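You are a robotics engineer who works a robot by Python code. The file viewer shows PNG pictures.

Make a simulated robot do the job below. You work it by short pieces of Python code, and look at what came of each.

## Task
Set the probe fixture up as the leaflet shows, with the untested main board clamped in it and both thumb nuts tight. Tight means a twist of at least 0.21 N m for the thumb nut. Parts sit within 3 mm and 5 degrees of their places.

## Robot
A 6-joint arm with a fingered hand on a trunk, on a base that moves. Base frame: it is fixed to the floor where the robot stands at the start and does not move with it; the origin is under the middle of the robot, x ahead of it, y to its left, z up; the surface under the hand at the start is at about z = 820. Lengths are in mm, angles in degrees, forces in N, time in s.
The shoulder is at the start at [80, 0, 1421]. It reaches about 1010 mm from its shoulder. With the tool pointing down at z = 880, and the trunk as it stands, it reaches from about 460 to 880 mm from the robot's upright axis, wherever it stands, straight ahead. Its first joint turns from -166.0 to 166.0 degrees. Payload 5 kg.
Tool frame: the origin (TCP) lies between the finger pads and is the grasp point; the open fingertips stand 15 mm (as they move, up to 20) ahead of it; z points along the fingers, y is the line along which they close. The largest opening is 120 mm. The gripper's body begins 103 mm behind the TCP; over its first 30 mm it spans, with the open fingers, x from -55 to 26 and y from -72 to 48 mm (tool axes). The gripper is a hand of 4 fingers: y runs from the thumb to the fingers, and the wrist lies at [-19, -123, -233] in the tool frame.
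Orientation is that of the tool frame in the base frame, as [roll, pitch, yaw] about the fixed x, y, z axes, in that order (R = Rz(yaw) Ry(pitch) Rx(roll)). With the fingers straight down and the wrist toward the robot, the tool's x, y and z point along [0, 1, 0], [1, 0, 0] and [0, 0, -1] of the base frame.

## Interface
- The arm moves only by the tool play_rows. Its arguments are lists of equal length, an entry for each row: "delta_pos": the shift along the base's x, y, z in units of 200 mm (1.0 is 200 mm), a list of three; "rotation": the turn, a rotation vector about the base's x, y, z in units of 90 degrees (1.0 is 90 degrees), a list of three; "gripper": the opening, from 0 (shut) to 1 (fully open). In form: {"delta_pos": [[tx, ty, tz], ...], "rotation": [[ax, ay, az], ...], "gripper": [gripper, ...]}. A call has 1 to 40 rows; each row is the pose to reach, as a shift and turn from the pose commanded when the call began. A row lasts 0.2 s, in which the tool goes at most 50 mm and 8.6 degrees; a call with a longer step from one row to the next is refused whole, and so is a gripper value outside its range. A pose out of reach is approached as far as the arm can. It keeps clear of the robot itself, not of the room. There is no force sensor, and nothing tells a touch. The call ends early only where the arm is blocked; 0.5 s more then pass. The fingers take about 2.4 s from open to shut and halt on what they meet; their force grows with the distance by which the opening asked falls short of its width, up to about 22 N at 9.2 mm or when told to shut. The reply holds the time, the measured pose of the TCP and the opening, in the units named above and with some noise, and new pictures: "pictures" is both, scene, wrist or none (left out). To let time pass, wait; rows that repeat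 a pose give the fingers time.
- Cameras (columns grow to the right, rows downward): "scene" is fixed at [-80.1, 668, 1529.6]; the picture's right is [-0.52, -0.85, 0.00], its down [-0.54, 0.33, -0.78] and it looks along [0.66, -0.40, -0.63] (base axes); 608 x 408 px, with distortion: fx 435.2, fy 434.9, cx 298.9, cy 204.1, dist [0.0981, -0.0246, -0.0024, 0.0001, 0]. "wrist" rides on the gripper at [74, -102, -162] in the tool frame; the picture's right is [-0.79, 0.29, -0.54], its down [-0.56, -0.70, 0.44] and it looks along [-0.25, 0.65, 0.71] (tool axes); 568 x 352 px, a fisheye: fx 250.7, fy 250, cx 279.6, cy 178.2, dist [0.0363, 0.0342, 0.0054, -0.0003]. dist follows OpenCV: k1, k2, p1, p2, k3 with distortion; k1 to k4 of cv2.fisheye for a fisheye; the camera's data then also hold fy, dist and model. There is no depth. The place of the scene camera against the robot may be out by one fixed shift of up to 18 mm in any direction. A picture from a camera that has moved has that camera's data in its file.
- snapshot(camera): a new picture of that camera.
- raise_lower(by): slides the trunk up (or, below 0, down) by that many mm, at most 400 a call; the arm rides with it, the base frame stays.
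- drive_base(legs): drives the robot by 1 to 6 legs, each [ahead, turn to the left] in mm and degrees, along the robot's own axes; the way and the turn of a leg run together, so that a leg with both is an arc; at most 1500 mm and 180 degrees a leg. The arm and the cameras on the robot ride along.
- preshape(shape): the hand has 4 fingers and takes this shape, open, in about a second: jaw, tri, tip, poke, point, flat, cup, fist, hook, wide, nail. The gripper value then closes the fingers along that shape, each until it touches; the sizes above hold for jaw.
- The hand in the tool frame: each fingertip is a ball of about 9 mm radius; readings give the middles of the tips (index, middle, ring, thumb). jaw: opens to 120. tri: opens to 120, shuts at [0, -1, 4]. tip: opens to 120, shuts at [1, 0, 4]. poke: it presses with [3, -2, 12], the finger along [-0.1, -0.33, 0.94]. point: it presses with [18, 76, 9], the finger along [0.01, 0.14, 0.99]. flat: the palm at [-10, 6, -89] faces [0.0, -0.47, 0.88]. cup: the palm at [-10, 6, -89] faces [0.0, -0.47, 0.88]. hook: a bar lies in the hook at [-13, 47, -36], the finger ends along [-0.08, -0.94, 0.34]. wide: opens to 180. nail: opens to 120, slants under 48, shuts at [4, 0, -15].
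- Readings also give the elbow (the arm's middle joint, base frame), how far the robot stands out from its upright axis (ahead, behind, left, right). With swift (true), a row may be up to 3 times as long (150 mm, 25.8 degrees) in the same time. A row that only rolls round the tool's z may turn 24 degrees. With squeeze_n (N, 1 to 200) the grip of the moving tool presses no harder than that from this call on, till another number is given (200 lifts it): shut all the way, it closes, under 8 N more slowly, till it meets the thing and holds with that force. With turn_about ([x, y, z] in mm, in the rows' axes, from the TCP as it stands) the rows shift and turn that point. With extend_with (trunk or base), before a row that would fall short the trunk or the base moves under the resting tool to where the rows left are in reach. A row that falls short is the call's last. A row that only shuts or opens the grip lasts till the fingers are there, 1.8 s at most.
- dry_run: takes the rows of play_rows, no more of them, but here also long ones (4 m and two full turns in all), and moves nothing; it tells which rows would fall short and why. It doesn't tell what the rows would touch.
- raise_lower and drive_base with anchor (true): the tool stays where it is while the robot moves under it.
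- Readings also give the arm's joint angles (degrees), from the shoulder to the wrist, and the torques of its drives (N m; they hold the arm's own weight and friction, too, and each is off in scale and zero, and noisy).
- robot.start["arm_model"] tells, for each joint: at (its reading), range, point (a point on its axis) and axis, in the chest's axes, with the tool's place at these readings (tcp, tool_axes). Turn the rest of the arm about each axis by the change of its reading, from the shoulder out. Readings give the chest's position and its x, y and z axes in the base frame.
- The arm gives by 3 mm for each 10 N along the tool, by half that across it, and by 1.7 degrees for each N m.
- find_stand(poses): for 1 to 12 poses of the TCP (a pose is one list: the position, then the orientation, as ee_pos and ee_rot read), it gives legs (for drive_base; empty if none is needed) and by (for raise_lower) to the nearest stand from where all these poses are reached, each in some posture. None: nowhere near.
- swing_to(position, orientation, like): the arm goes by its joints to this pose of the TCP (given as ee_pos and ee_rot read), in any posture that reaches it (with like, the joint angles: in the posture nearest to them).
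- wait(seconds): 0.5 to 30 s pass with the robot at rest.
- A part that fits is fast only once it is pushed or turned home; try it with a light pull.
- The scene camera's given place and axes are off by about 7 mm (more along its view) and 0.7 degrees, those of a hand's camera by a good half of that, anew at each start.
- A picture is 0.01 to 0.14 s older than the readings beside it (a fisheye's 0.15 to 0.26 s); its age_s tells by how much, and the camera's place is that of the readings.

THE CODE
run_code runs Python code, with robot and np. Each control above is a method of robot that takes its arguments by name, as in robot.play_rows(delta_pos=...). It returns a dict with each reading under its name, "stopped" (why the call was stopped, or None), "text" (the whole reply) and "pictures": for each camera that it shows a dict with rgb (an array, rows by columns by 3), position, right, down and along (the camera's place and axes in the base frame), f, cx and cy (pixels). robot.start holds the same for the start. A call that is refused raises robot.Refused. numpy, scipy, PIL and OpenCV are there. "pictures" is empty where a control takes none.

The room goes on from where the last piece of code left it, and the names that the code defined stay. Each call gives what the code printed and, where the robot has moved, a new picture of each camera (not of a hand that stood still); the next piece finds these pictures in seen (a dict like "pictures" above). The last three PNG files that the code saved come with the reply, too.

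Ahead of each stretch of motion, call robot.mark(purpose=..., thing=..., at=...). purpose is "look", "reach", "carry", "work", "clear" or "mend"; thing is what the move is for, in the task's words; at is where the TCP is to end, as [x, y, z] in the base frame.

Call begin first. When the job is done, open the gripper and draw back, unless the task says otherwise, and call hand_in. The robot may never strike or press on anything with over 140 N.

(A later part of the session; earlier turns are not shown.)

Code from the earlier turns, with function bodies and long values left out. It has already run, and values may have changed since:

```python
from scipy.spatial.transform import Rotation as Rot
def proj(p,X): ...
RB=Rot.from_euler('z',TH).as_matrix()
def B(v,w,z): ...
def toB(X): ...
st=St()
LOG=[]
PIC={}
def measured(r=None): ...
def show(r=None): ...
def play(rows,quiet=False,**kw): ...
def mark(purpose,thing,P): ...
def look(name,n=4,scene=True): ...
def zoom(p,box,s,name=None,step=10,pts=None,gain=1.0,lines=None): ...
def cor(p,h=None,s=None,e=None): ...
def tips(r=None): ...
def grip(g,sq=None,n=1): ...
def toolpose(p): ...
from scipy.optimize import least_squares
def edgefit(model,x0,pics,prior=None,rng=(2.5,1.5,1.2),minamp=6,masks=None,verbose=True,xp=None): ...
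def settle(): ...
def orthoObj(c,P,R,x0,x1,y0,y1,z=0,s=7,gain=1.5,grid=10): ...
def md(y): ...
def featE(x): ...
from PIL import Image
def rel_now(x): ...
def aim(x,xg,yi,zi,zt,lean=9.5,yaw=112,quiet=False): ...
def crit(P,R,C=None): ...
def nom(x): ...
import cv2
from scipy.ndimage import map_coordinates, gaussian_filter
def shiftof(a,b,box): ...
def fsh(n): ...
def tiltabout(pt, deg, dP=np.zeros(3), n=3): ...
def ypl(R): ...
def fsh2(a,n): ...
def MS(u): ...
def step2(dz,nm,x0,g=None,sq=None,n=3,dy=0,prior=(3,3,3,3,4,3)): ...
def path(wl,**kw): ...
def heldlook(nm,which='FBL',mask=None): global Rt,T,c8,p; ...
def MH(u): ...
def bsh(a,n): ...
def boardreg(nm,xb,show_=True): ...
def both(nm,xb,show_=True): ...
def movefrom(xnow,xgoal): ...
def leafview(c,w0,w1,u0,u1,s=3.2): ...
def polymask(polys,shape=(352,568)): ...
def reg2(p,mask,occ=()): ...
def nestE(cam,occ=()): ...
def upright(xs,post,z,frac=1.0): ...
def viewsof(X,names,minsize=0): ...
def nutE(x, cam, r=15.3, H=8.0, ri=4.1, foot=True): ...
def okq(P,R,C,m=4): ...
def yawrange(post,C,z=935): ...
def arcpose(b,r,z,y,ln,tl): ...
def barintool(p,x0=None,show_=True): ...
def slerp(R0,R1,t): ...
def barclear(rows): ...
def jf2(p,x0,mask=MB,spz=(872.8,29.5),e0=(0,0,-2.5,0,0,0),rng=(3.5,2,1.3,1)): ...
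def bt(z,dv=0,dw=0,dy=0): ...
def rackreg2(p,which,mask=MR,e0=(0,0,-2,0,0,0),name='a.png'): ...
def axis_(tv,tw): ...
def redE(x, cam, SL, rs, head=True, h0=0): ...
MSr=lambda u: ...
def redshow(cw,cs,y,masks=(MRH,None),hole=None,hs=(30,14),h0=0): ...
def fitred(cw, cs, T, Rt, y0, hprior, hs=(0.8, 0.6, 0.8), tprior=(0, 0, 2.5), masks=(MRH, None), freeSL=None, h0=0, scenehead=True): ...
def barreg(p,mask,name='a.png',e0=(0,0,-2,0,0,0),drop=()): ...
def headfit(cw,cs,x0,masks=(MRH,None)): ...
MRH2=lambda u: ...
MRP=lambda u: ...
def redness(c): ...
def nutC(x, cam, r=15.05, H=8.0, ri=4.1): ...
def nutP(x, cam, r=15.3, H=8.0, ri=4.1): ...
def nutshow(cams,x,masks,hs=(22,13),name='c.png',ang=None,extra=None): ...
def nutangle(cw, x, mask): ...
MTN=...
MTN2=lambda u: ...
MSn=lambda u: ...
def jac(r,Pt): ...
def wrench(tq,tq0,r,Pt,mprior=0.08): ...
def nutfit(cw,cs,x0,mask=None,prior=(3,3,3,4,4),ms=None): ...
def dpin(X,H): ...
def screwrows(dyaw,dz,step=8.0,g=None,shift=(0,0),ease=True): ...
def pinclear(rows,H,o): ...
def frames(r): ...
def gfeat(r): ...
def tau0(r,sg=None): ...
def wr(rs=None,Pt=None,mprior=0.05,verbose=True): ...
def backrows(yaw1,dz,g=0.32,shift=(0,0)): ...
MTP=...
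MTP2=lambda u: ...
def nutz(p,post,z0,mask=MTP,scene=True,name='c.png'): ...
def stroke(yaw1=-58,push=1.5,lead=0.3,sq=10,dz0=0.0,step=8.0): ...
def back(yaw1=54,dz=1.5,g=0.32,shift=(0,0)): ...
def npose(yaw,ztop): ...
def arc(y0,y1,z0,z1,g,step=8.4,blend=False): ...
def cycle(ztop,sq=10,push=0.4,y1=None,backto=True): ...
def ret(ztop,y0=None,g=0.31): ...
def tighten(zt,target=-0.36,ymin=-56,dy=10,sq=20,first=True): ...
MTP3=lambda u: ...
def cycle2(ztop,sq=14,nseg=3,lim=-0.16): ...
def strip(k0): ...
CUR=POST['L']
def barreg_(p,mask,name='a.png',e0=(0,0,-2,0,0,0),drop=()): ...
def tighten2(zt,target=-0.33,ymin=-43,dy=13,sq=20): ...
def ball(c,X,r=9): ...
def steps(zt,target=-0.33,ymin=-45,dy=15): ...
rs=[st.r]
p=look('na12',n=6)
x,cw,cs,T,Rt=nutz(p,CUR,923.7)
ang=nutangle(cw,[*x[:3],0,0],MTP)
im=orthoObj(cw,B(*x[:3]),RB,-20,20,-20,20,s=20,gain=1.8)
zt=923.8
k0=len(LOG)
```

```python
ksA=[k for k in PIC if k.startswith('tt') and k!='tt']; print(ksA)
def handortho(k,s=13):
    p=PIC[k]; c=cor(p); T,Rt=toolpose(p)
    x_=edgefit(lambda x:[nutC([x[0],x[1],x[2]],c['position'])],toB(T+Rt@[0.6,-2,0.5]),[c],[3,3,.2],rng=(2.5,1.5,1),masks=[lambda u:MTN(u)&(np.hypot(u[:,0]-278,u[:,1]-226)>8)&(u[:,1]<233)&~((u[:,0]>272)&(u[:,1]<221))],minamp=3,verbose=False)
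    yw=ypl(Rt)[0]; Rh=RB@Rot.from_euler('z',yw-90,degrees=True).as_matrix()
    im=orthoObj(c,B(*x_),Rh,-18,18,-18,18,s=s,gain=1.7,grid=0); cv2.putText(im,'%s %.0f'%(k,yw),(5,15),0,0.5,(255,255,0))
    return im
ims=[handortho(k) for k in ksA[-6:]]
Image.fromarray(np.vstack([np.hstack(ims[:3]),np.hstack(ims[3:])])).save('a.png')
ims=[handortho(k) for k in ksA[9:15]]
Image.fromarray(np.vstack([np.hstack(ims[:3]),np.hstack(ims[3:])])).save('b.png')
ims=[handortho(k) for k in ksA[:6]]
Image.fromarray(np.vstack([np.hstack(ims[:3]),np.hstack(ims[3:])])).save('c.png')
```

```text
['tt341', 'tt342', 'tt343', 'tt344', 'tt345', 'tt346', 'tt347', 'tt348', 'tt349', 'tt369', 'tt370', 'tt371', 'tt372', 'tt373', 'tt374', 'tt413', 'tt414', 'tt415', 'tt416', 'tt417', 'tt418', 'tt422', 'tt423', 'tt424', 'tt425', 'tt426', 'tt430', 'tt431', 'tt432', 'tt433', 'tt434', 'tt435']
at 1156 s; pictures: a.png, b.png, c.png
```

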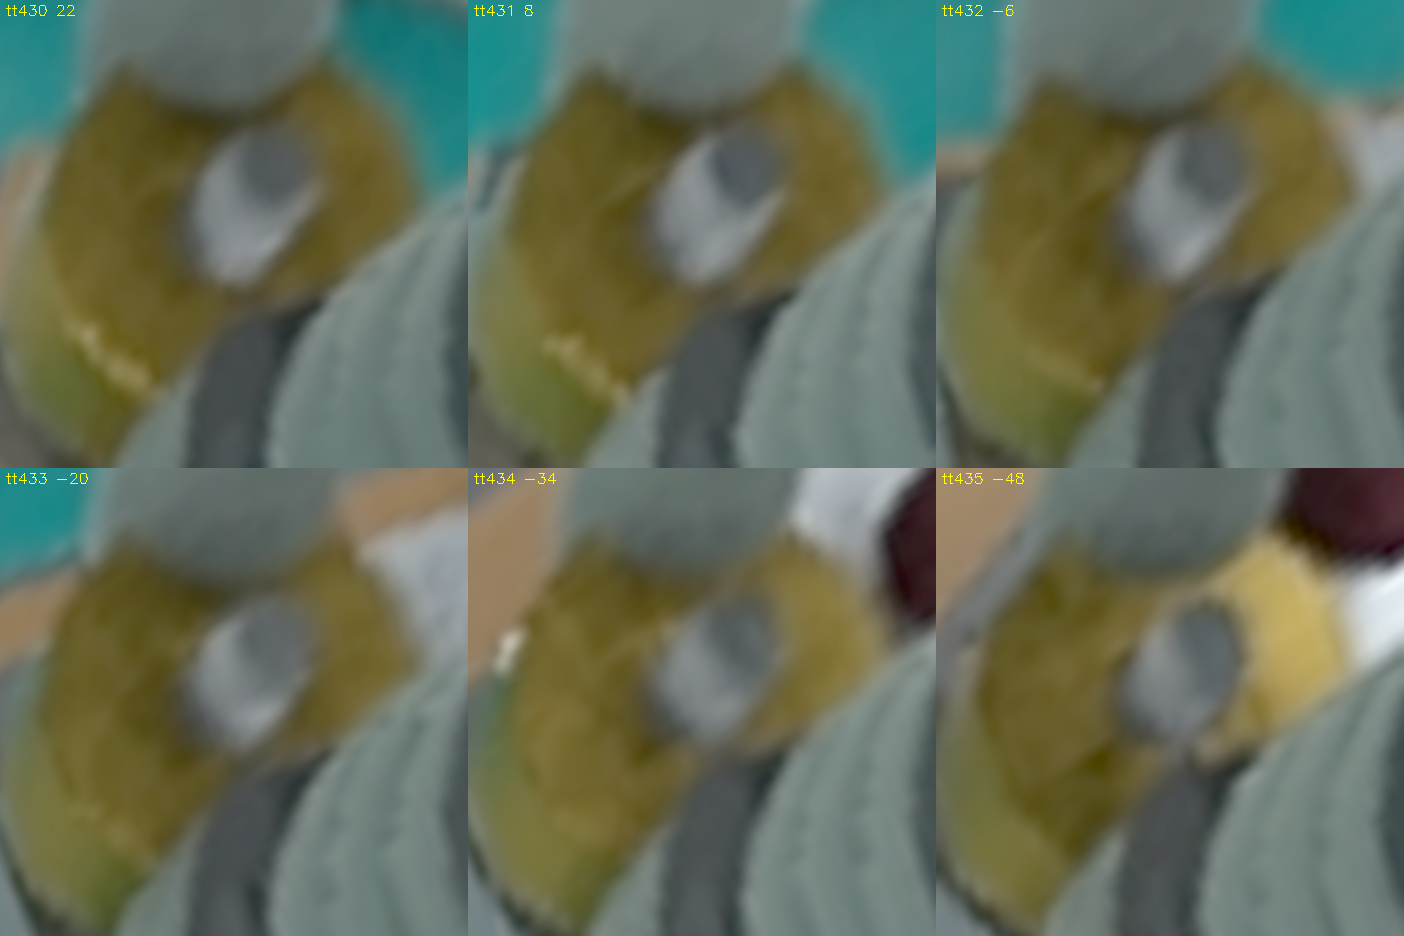

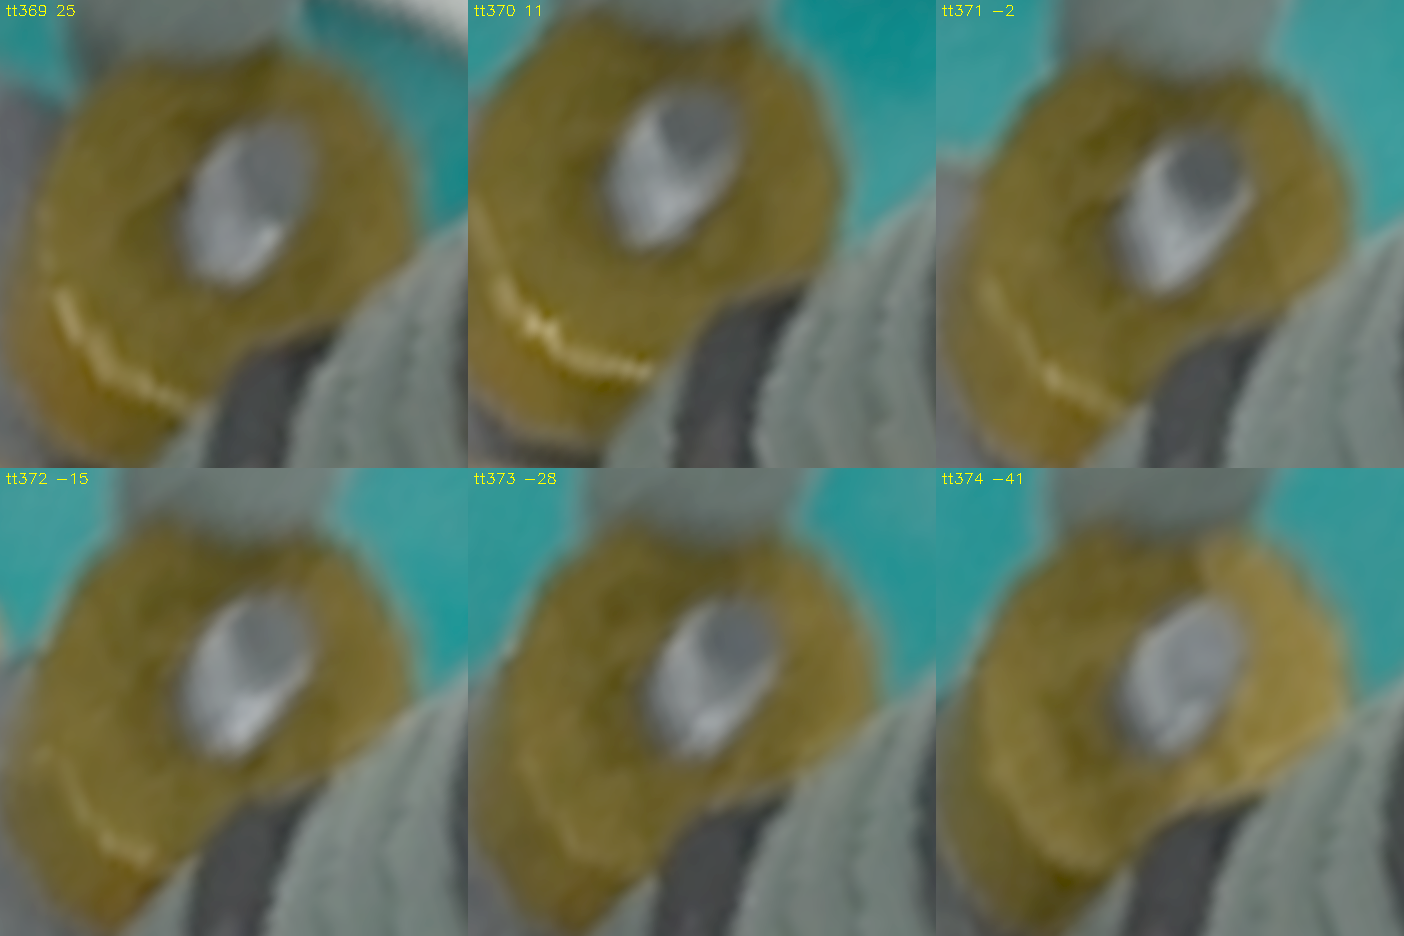

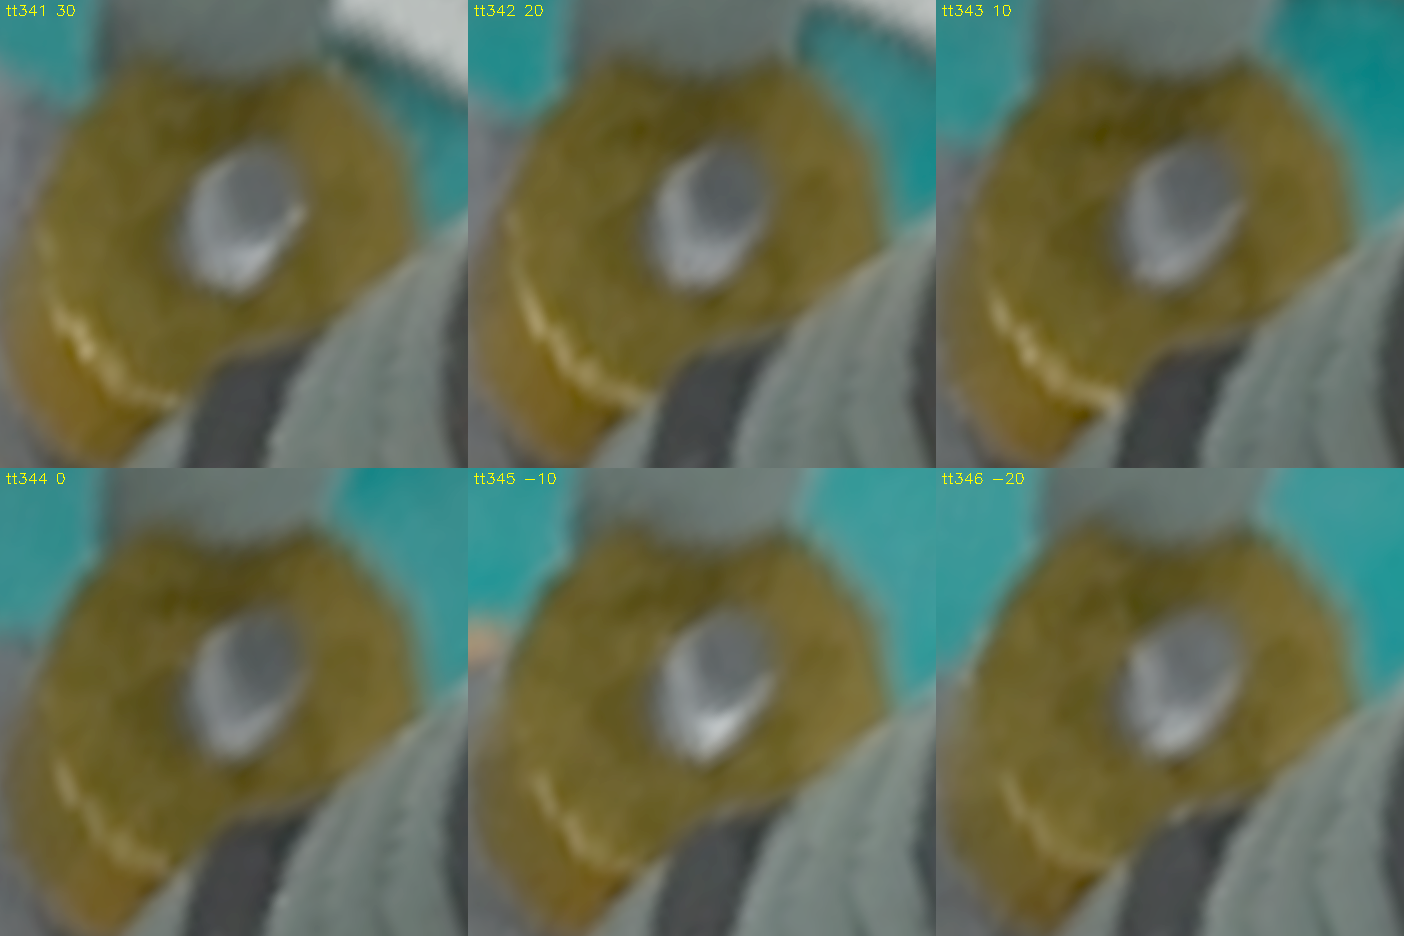

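```python
ret(923.9,y0=43); rs=[st.r]; settle(); rs.append(st.r); wr(rs)
p=look('na13',n=8); x,cw,cs,T,Rt=nutz(p,CUR,923.7)
ang=nutangle(cw,[*x[:3],0,0],MTP)
def sshift(a,b,mask):
    A=a.astype(float); Bm=b.astype(float); yy,xx=np.nonzero(mask)
    def f(z):
        return np.concatenate([map_coordinates(Bm[...,c],[yy+z[1],xx+z[0]],order=3)*(1+z[2])-A[yy,xx,c] for c in range(3)])
    return least_squares(f,[0,0.0,0],loss='soft_l1',f_scale=3).x
yy,xx=np.mgrid[:408,:608]
mN=(((xx-311.7)/8.3)**2+((yy-249.5)/7.2)**2<1)&(yy>249)&(xx<318)
mF=(xx>283)&(xx<335)&(yy>262)&(yy<285)
dz=proj(cs,B(*CUR,925))[0]-proj(cs,B(*CUR,924))[0]; print('px per mm',dz)
ref=PIC['na13']['scene']['rgb']
for k in ('na7','na8','na9','na10','na12'):
    s1=sshift(ref,PIC[k]['scene']['rgb'],mN); s0=sshift(ref,PIC[k]['scene']['rgb'],mF); print(k,s1.round(2).tolist(),s0.round(2).tolist(),'higher by %.2f'%((s1[1]-s0[1])/dz[1]))
ims=[zoom(PIC[k]['scene'],(298,236,326,266),10,gain=1.4) for k in ('na8','na9','na10','na12','na13')]
ims2=[zoom(PIC[k],(255,207,295,249),7,gain=1.7) for k in ('na8','na9','na10','na12','na13')]
Image.fromarray(np.vstack([np.hstack(ims),np.hstack(ims2)])).save('b.png')
```

```text
yaw 43 dtau [-0.19, 0.51, 0.05, -0.03, 0.0, 0.03] F [0.1, 0.0, 0.1] Mz -0.028 +-0.06
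ew [-0.5  0.1 -1.1 -0.1  0.1  0. ] es [ 0.1  0.1 -0.1] tool-cmd [ 0.3 -0.5 -2.4]
fit [488.81, 162.14, 923.81, 930.54] n [70, 36] mad px 0.14
nut top 923.81, post top 930.54, stands out 6.73 in tool [ 0.8 -2.1  0.6]
corner at 13.4 amp 0.08 r 15.42 n 94
px per mm [ 0.  -0.4]
na7 [0.19, -1.66, -0.05] [-0.02, -0.05, -0.02] higher by 4.36
na8 [0.22, -1.09, -0.05] [-0.01, -0.04, -0.01] higher by 2.85
na9 [-0.01, -0.33, -0.02] [0.01, -0.01, 0.0] higher by 0.86
na10 [0.2, -0.09, 0.0] [0.02, 0.01, -0.0] higher by 0.27
na12 [0.08, -0.09, 0.01] [-0.01, -0.0, 0.0] higher by 0.24
at 1160 s; pictures: scene, wrist, c.png, b.png
```

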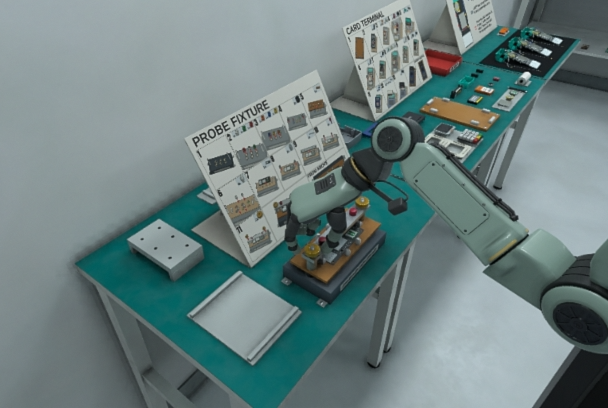

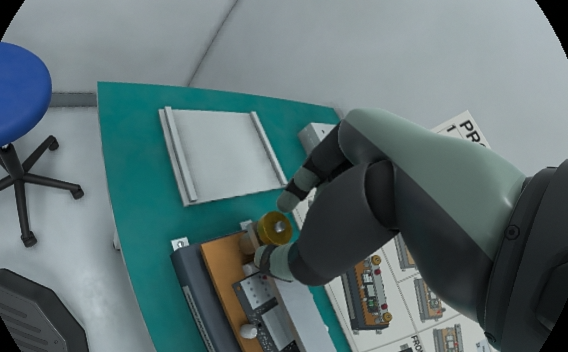

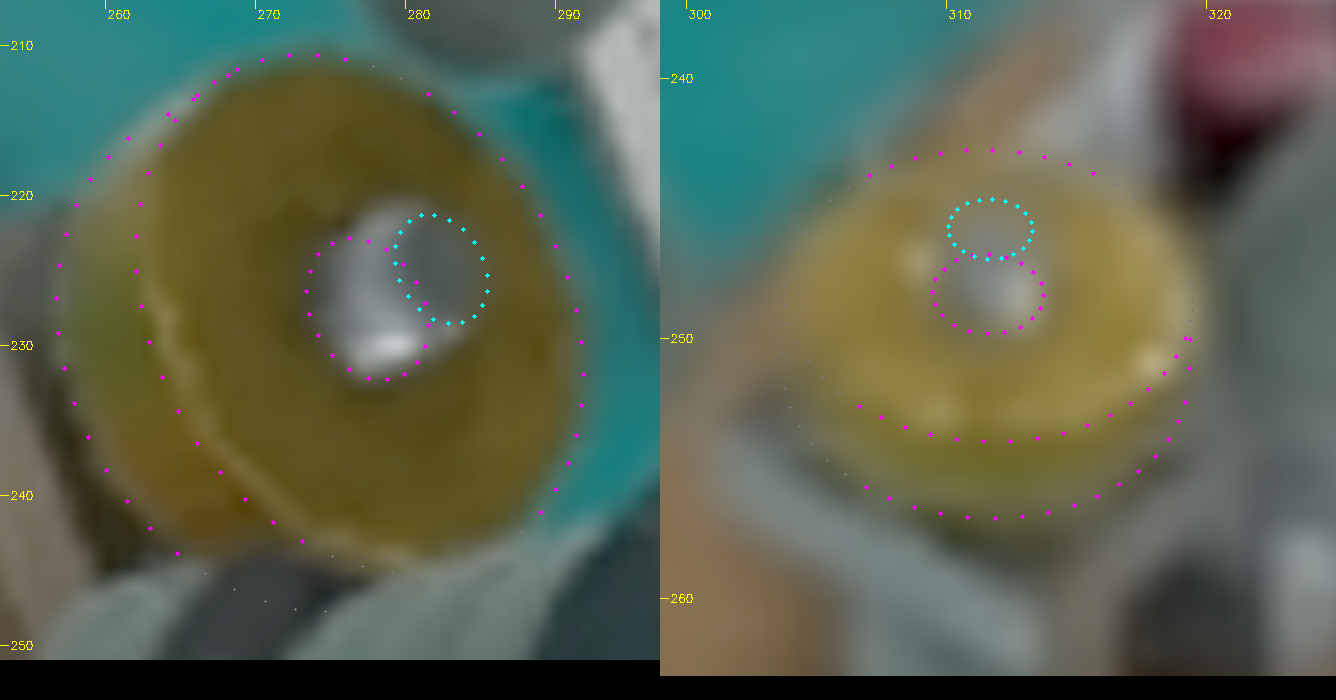

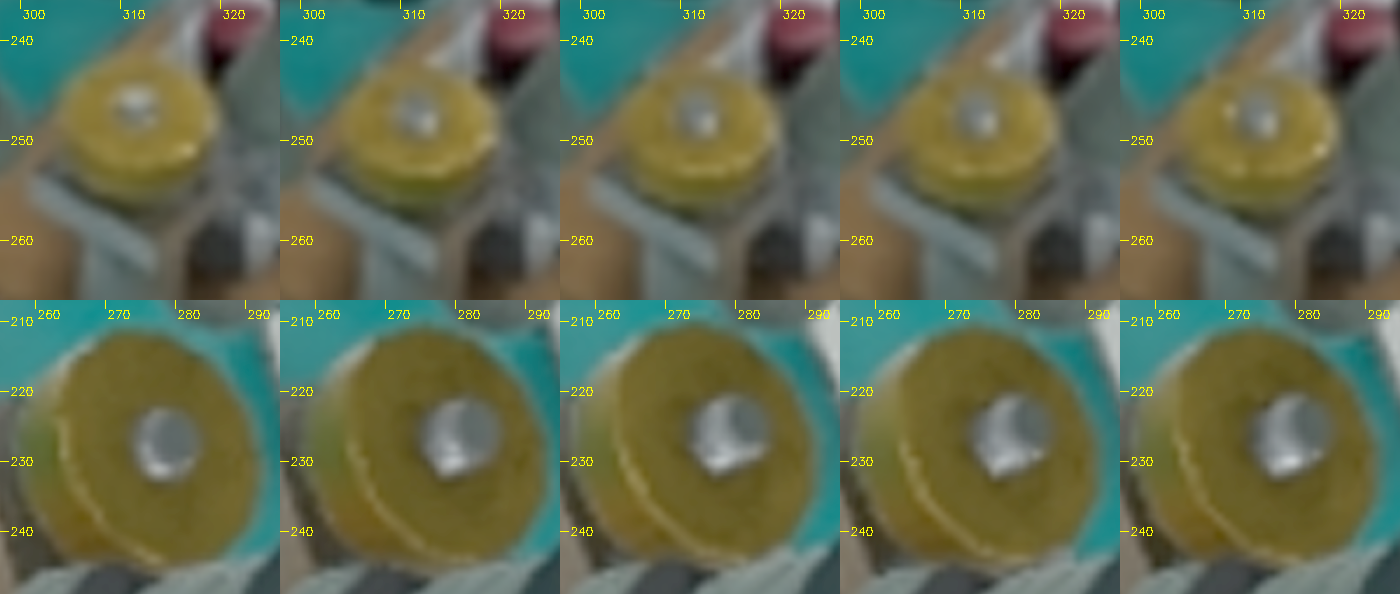

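```python
def cycle3(zt,y0,sq=18,y1=-42,nseg=3,lim=-0.30):
    if abs(ypl(st.R)[0]-y0)>1: play(arc(ypl(st.R)[0],y0,zt,zt,0.29,blend=True),quiet=True)
    mark('work','thumb nut',npose(y1,zt)[0]); ys=np.linspace(y0,y1,nseg+1); out=[]
    for i in range(nseg):
        rows=([(st.P.copy(),st.R.copy(),0.0)] if i==0 else [])+arc(ys[i],ys[i+1],zt,zt,0.0,blend=(i==0))
        play(rows,squeeze_n=sq,quiet=True); f=np.array(st.r['fingertips']); w=wr(); print('     t',st.r['time_s'],'tips',f[0],f[3],'w',st.r['gripper_width']); out.append(w[5])
        PIC['tt%d'%len(LOG)]=look('tt',n=3,scene=False)
        if w[5]<lim: break
    return out
k0=len(LOG)
out=cycle3(923.6,43)
rs=[st.r]; settle(); rs.append(st.r); wr(); wr(rs)
ks=[k for k in PIC if k.startswith('tt') and k!='tt' and int(k[2:])>k0]
Image.fromarray(np.hstack([handortho(k) for k in ks])).save('a.png')
```

```text
yaw 15 dtau [3.46, -2.67, -1.05, -1.8, -0.84, -0.15] F [-3.5, -6.6, -1.3] Mz -0.250 +-0.06
     t 1163.0 tips [ 2.2 11.5  4.4] [ -6.7 -20.6   2. ] w 11.8
  yaw -13 dtau [1.88, -3.41, -1.53, -1.1, -1.77, -0.07] F [-5.7, -4.2, -1.1] Mz -0.363 +-0.06
     t 1164.3 tips [ 2.4 12.7  4.8] [ -5.  -21.1   3.3] w 11.8
  yaw -13 dtau [2.05, -4.09, -1.16, -0.94, -1.64, -0.11] F [-5.7, -4.0, -0.9] Mz -0.283 +-0.06
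  yaw -13 dtau [1.96, -3.75, -1.34, -1.02, -1.71, -0.09] F [-5.7, -4.1, -1.0] Mz -0.326 +-0.06
at 1165 s; pictures: scene, wrist, a.png
```

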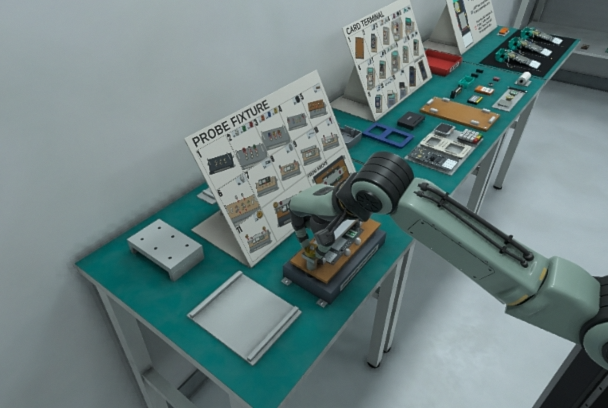

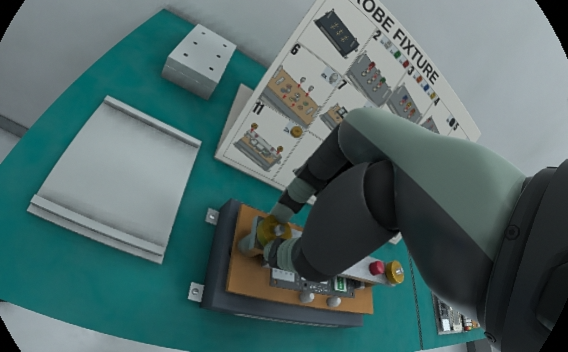

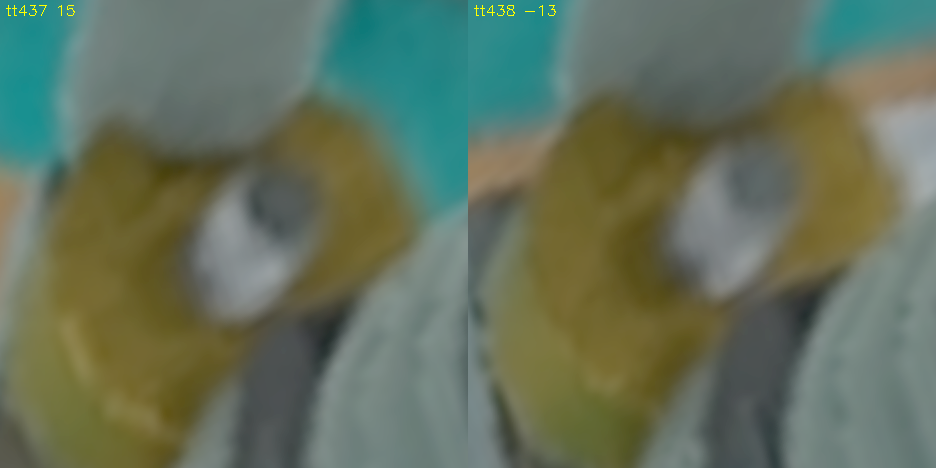

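```python
y0=ypl(st.R)[0]
rows=[]
for t in (0.5,1):
    P,R=npose(y0-10*t,923.6); rows.append((P+B(2.0,1.6,0)*t,R,0.0))
play(rows,quiet=True); rs=[st.r]; wr(); tips()
for i in range(2): settle(); rs.append(st.r); wr()
rsL=rs; wl=wr(rsL)
p=look('na14',n=4); PIC['tt%d'%len(LOG)]=p
ks=[k for k in PIC if k.startswith('tt') and k!='tt' and int(k[2:])>k0]
Image.fromarray(np.hstack([handortho(k) for k in ks])).save('a.png')
Image.fromarray(zoom(p['scene'],(292,228,332,268),17,gain=1.5)).save('b.png')
```

```text
yaw -23 dtau [0.6, -2.21, -0.96, -0.14, -1.07, 0.19] F [-3.2, -0.6, -1.1] Mz -0.435 +-0.06
tips [ 2.3 11.1  4.4] [ -5.  -21.1   3.3] mid [-1.4 -5.   3.9] gap 15.0 width 11.4
  yaw -23 dtau [0.55, -2.17, -1.5, -0.02, -1.1, 0.14] F [-2.7, -0.5, -2.3] Mz -0.365 +-0.06
  yaw -23 dtau [-0.23, -2.62, -1.16, 0.66, -0.62, 0.29] F [-1.3, 1.9, -3.1] Mz -0.362 +-0.06
  yaw -23 dtau [0.31, -2.33, -1.21, 0.16, -0.93, 0.21] F [-2.4, 0.3, -2.2] Mz -0.388 +-0.06
at 1167 s; pictures: scene, wrist, a.png, b.png
```

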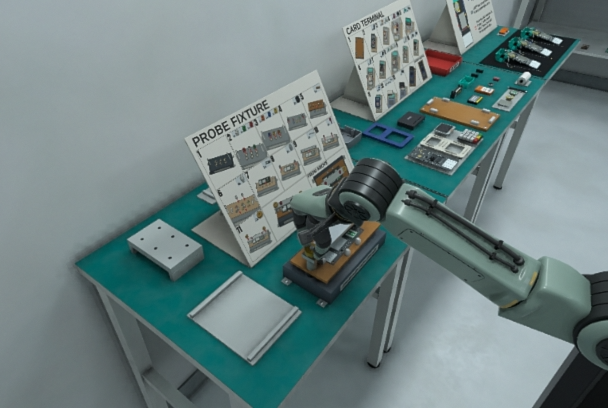

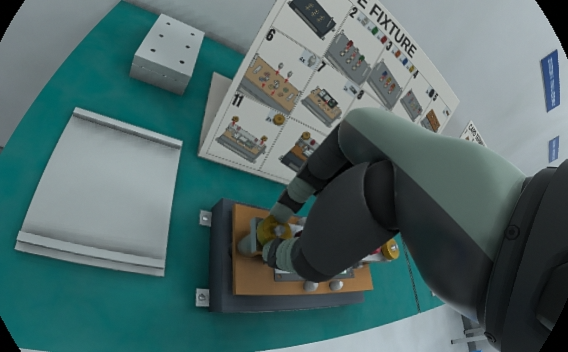

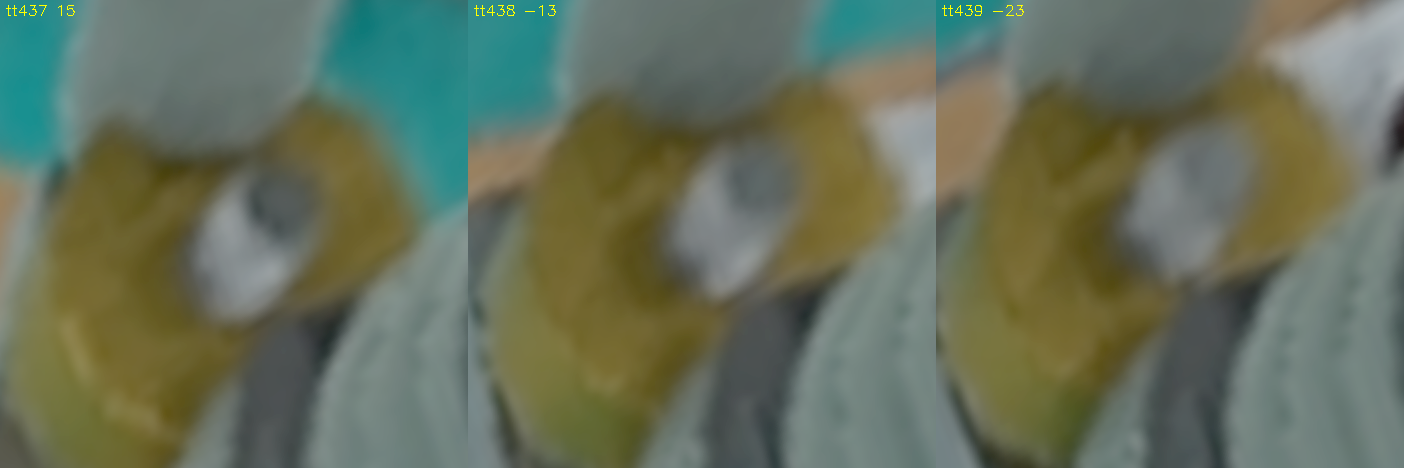

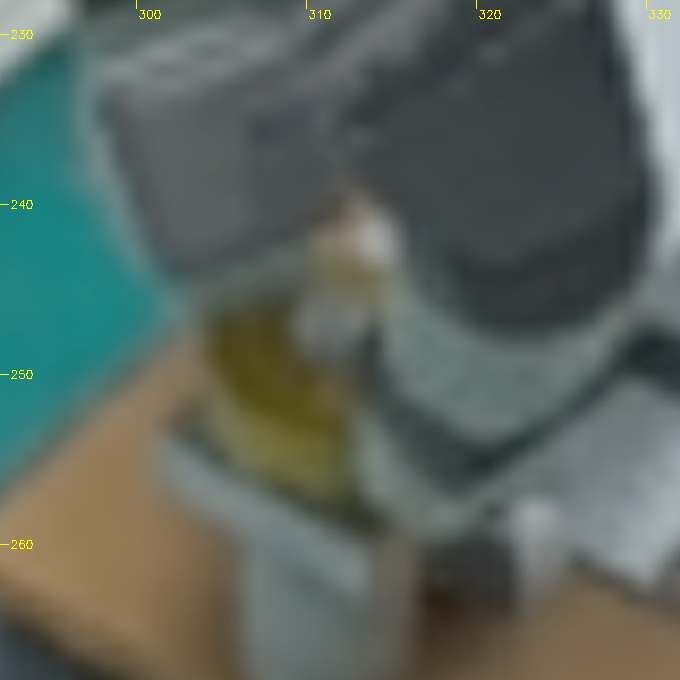

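```python
grip(0.31); rs=[st.r]; settle(); rs.append(st.r); wb=wr(rs); print('net %.3f'%(wl[5]-wb[5]))
play(arc(ypl(st.R)[0],16,924.2,924.2,0.31,blend=True),quiet=True); rs=[st.r]; settle(); rs.append(st.r); wb=wr(rs)
p=look('na15',n=8); x,cw,cs,T,Rt=nutz(p,CUR,923.6)
ang=nutangle(cw,[*x[:3],0,0],MTP)
im=orthoObj(cw,B(*x[:3]),RB,-20,20,-20,20,s=17,gain=1.8)
for k in range(12):
    a=np.radians(ang+30*k); cv2.circle(im,(int((15.6*np.cos(a)+20)*17),int((20-15.6*np.sin(a))*17)),4,(255,0,255),-1)
Image.fromarray(np.hstack([im,zoom(p['scene'],(292,228,332,268),17,gain=1.5)])).save('b.png')
```

```text
t 1168.6 bench [492.1 162.  926.8] err [ 0.3 -0.4  0.1] [ 0.  -0.2  0.3] w 37.7 q [40.8, -3.5, 0.0, 115.7, -24.7, -80.0, 33.0] stopped None
  yaw -23 dtau [-0.04, 0.01, -0.08, 0.01, -0.01, 0.01] F [0.0, 0.0, -0.1] Mz -0.008 +-0.06
net -0.380
  yaw 16 dtau [-0.05, 0.44, 0.14, -0.05, -0.02, 0.05] F [-0.2, -0.1, 0.5] Mz -0.066 +-0.06
ew [ 0.1  0.2 -1.5 -0.1  0.  -0. ] es [0.  0.1 0. ] tool-cmd [ 0.9 -1.4 -1.5]
fit [489.5, 161.45, 922.95, 929.63] n [69, 35] mad px 0.18
nut top 922.95, post top 929.63, stands out 6.68 in tool [ 1.2 -1.9  2.6]
corner at 28.6 amp 0.03 r 15.50 n 79
at 1171 s; pictures: scene, wrist, c.png, b.png
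```

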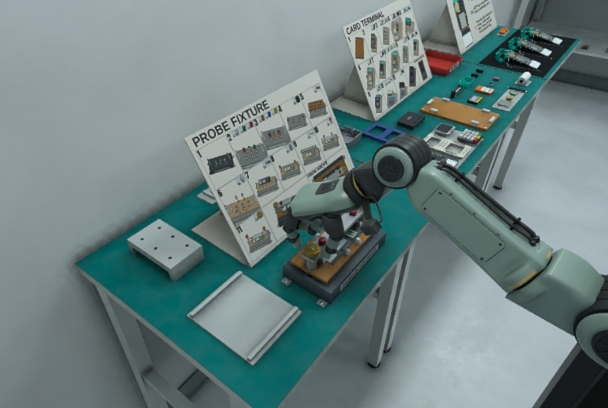

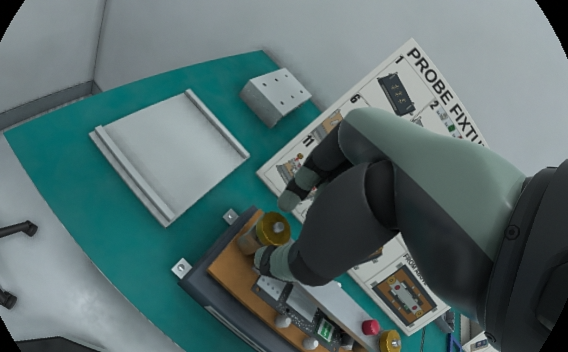

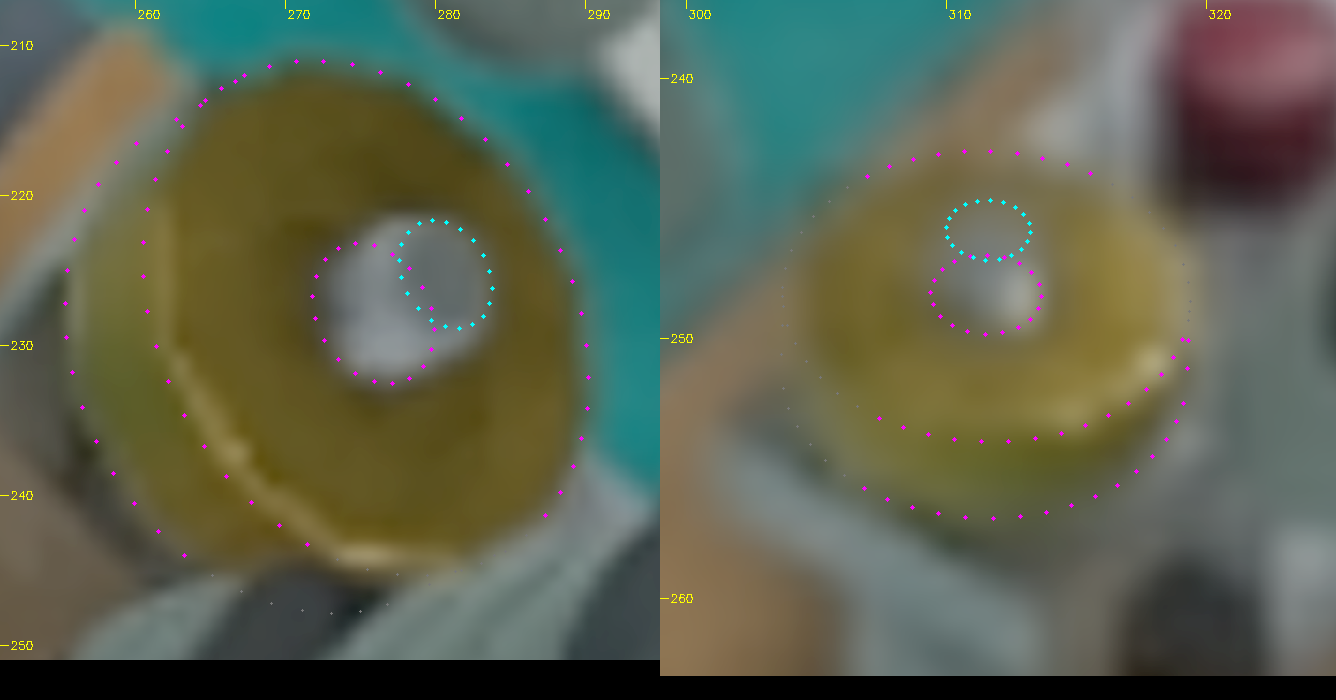

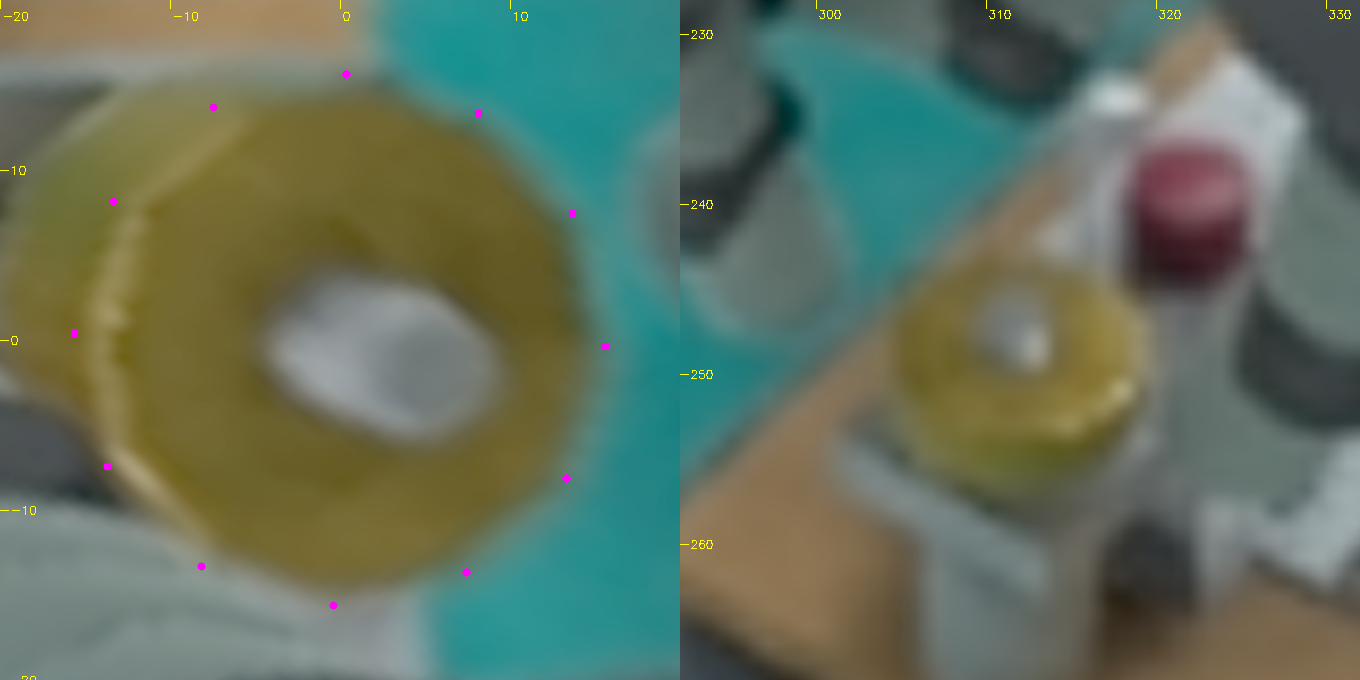

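```python
zt=922.7
mark('work','thumb nut',npose(-8,zt)[0])
play([(*npose(15,zt),0.29),(*npose(15,zt),0.0)],squeeze_n=15,quiet=True); show(); wr(); tips()
k0=len(LOG)
for y_ in (7,-1,-9):
    play([(*npose(y_,zt),0.0)],quiet=True); w=wr(); f=np.array(st.r['fingertips']); print('     tips',f[0],f[3],'w',st.r['gripper_width'],'z err %.1f'%(measured()[0][2]-st.P[2]))
    PIC['tt%d'%len(LOG)]=look('tt',n=3)
    if w[5]<-0.36: break
rs=[st.r]; settle(); rs.append(st.r); wr(); wl=wr(rs)
ks=[k for k in PIC if k.startswith('tt') and k!='tt' and int(k[2:])>k0]
Image.fromarray(np.hstack([handortho(k) for k in ks])).save('a.png')
Image.fromarray(np.hstack([zoom(PIC[k]['scene'],(292,228,332,268),11,gain=1.5) for k in ks])).save('b.png')
```

```text
t 1173.3 bench [490.5 160.7 924.9] err [-0.2 -1.5 -0.9] [-0.3  0.3 -0.1] w 26.1 q [55.6, -4.7, 0.0, 116.9, 8.9, -73.4, -17.1] stopped None
  yaw 15 dtau [-0.6, 0.1, 0.19, 0.26, -0.29, -0.04] F [-1.5, 0.7, 1.0] Mz 0.102 +-0.06
tips [ 2.4 17.5  4.2] [  0.4 -23.9   3.1] mid [ 1.4 -3.2  3.7] gap 23.5 width 26.1
  yaw 7 dtau [0.84, 1.03, 1.0, -0.2, 0.2, -0.03] F [-0.4, -1.2, 2.5] Mz -0.002 +-0.06
     tips [ 2.7 17.5  3.7] [ -0.2 -24.5   3.5] w 24.2 z err -0.5
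  yaw -1 dtau [0.46, 0.22, 0.18, -0.07, -0.05, 0.04] F [-0.5, -0.4, 0.6] Mz -0.073 +-0.06
     tips [ 2.7 17.5  3.7] [ -0.2 -24.5   3.5] w 24.9 z err -0.4
  yaw -9 dtau [0.85, -0.76, -0.4, -0.43, -0.77, -0.07] F [-2.9, -1.8, 0.4] Mz -0.099 +-0.06
     tips [ 2.7 17.2  4. ] [ -3.3 -23.2   2.7] w 23.6 z err -0.6
  yaw -9 dtau [1.18, -1.73, -0.26, -0.34, -0.6, 0.01] F [-2.3, -1.6, -0.1] Mz -0.163 +-0.06
  yaw -9 dtau [1.01, -1.24, -0.33, -0.39, -0.68, -0.03] F [-2.6, -1.7, 0.2] Mz -0.130 +-0.06
at 1176 s; pictures: scene, wrist, a.png, b.png
```

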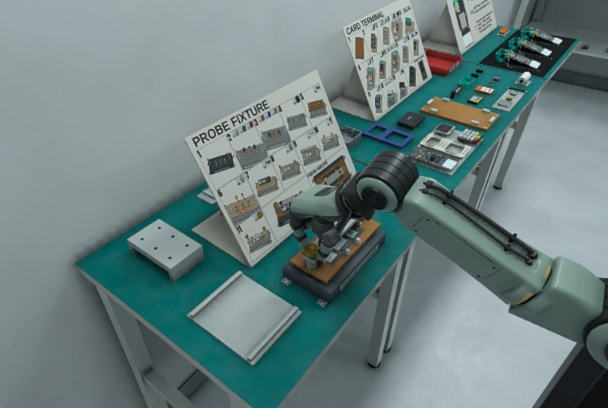

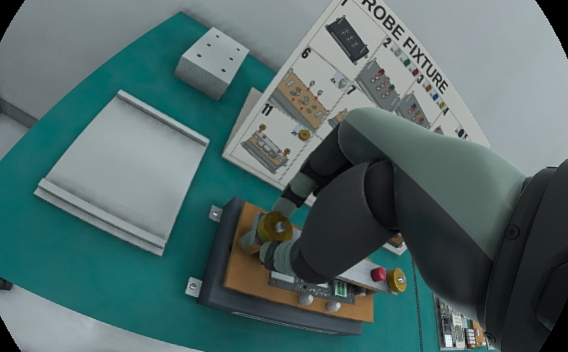

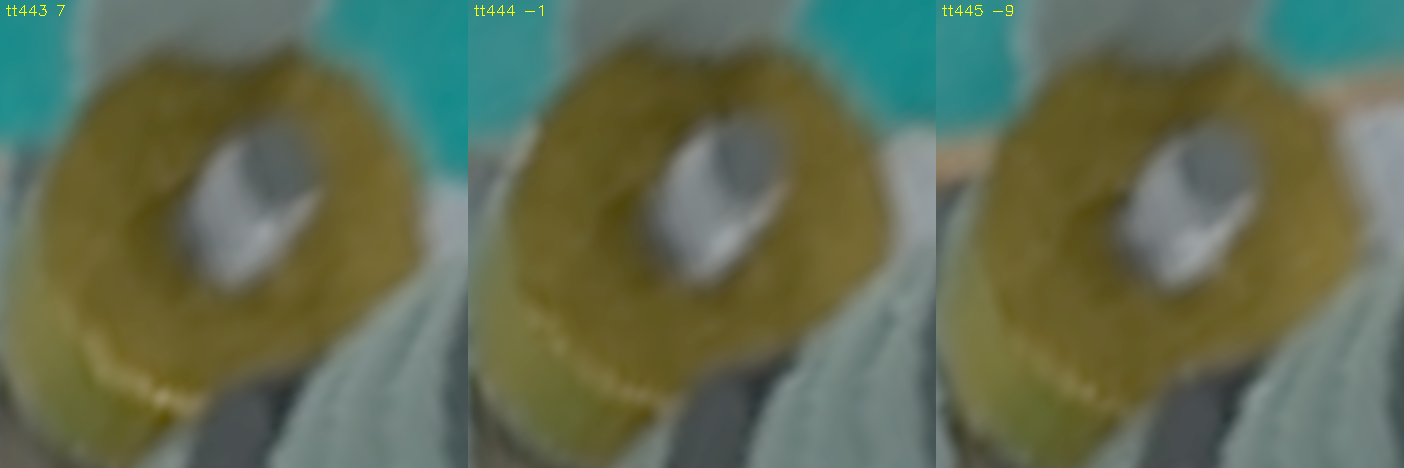

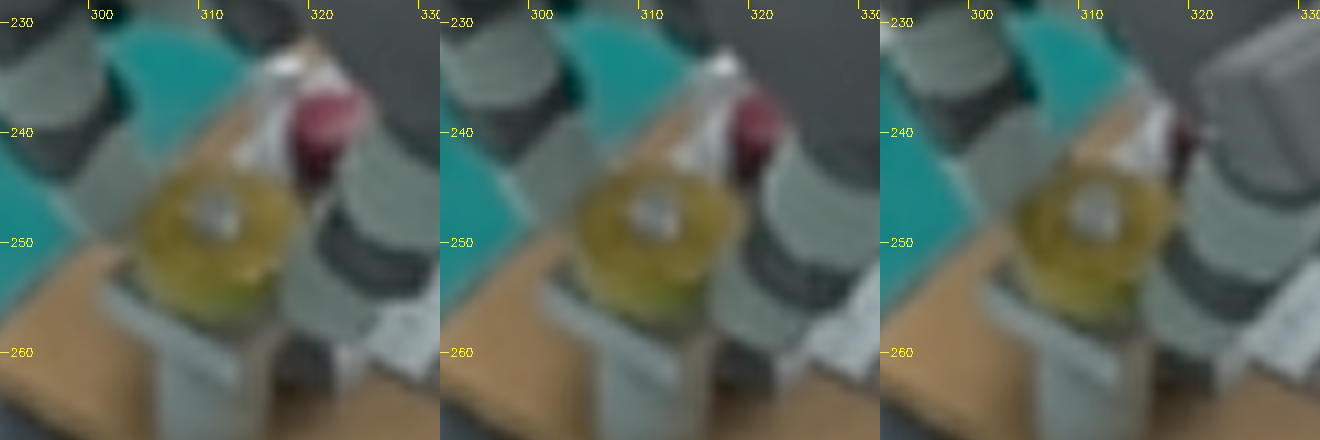

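```python
for y_ in (-17,-25,-33):
    play([(*npose(y_,zt),0.0)],quiet=True); w=wr(); f=np.array(st.r['fingertips']); print('     tips',f[0],f[3],'w',st.r['gripper_width'],'z err %.1f'%(measured()[0][2]-st.P[2]))
    PIC['tt%d'%len(LOG)]=look('tt',n=4)
    if w[5]<-0.36: break
rs=[st.r]; settle(); rs.append(st.r); wr(); wl=wr(rs)
ks=[k for k in PIC if k.startswith('tt') and k!='tt' and int(k[2:])>k0]
ims=[handortho(k) for k in ks]; ims+=[ims[0]*0]*(6-len(ims))
Image.fromarray(np.vstack([np.hstack(ims[:3]),np.hstack(ims[3:])])).save('a.png')
```

```text
yaw -16 dtau [0.99, -1.09, 0.24, -0.19, -1.0, 0.11] F [-4.6, -0.8, 1.9] Mz -0.326 +-0.06
     tips [ 2.3 18.6  5.5] [ -3.1 -23.2   2.7] w 23.6 z err -0.5
  yaw -25 dtau [-3.65, 2.18, -0.29, 2.2, 1.03, 0.33] F [3.5, 8.3, -2.2] Mz 0.056 +-0.06
     tips [ 1.4 12.7  4.1] [ -0.4 -18.8   1.6] w 20.3 z err -0.2
  yaw -33 dtau [-4.19, 1.9, -0.81, 2.59, 0.83, 0.33] F [2.5, 9.6, -3.2] Mz -0.008 +-0.06
     tips [ 2.5 13.1  3.8] [ -4.4 -16.4   1.5] w 17.7 z err 0.0
  yaw -33 dtau [-4.05, 1.98, 0.73, 1.99, 1.11, 0.32] F [2.0, 8.5, 0.3] Mz 0.030 +-0.06
  yaw -33 dtau [-4.12, 1.94, -0.04, 2.29, 0.97, 0.33] F [2.2, 9.0, -1.4] Mz 0.015 +-0.06
at 1179 s; pictures: scene, wrist, a.png
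```

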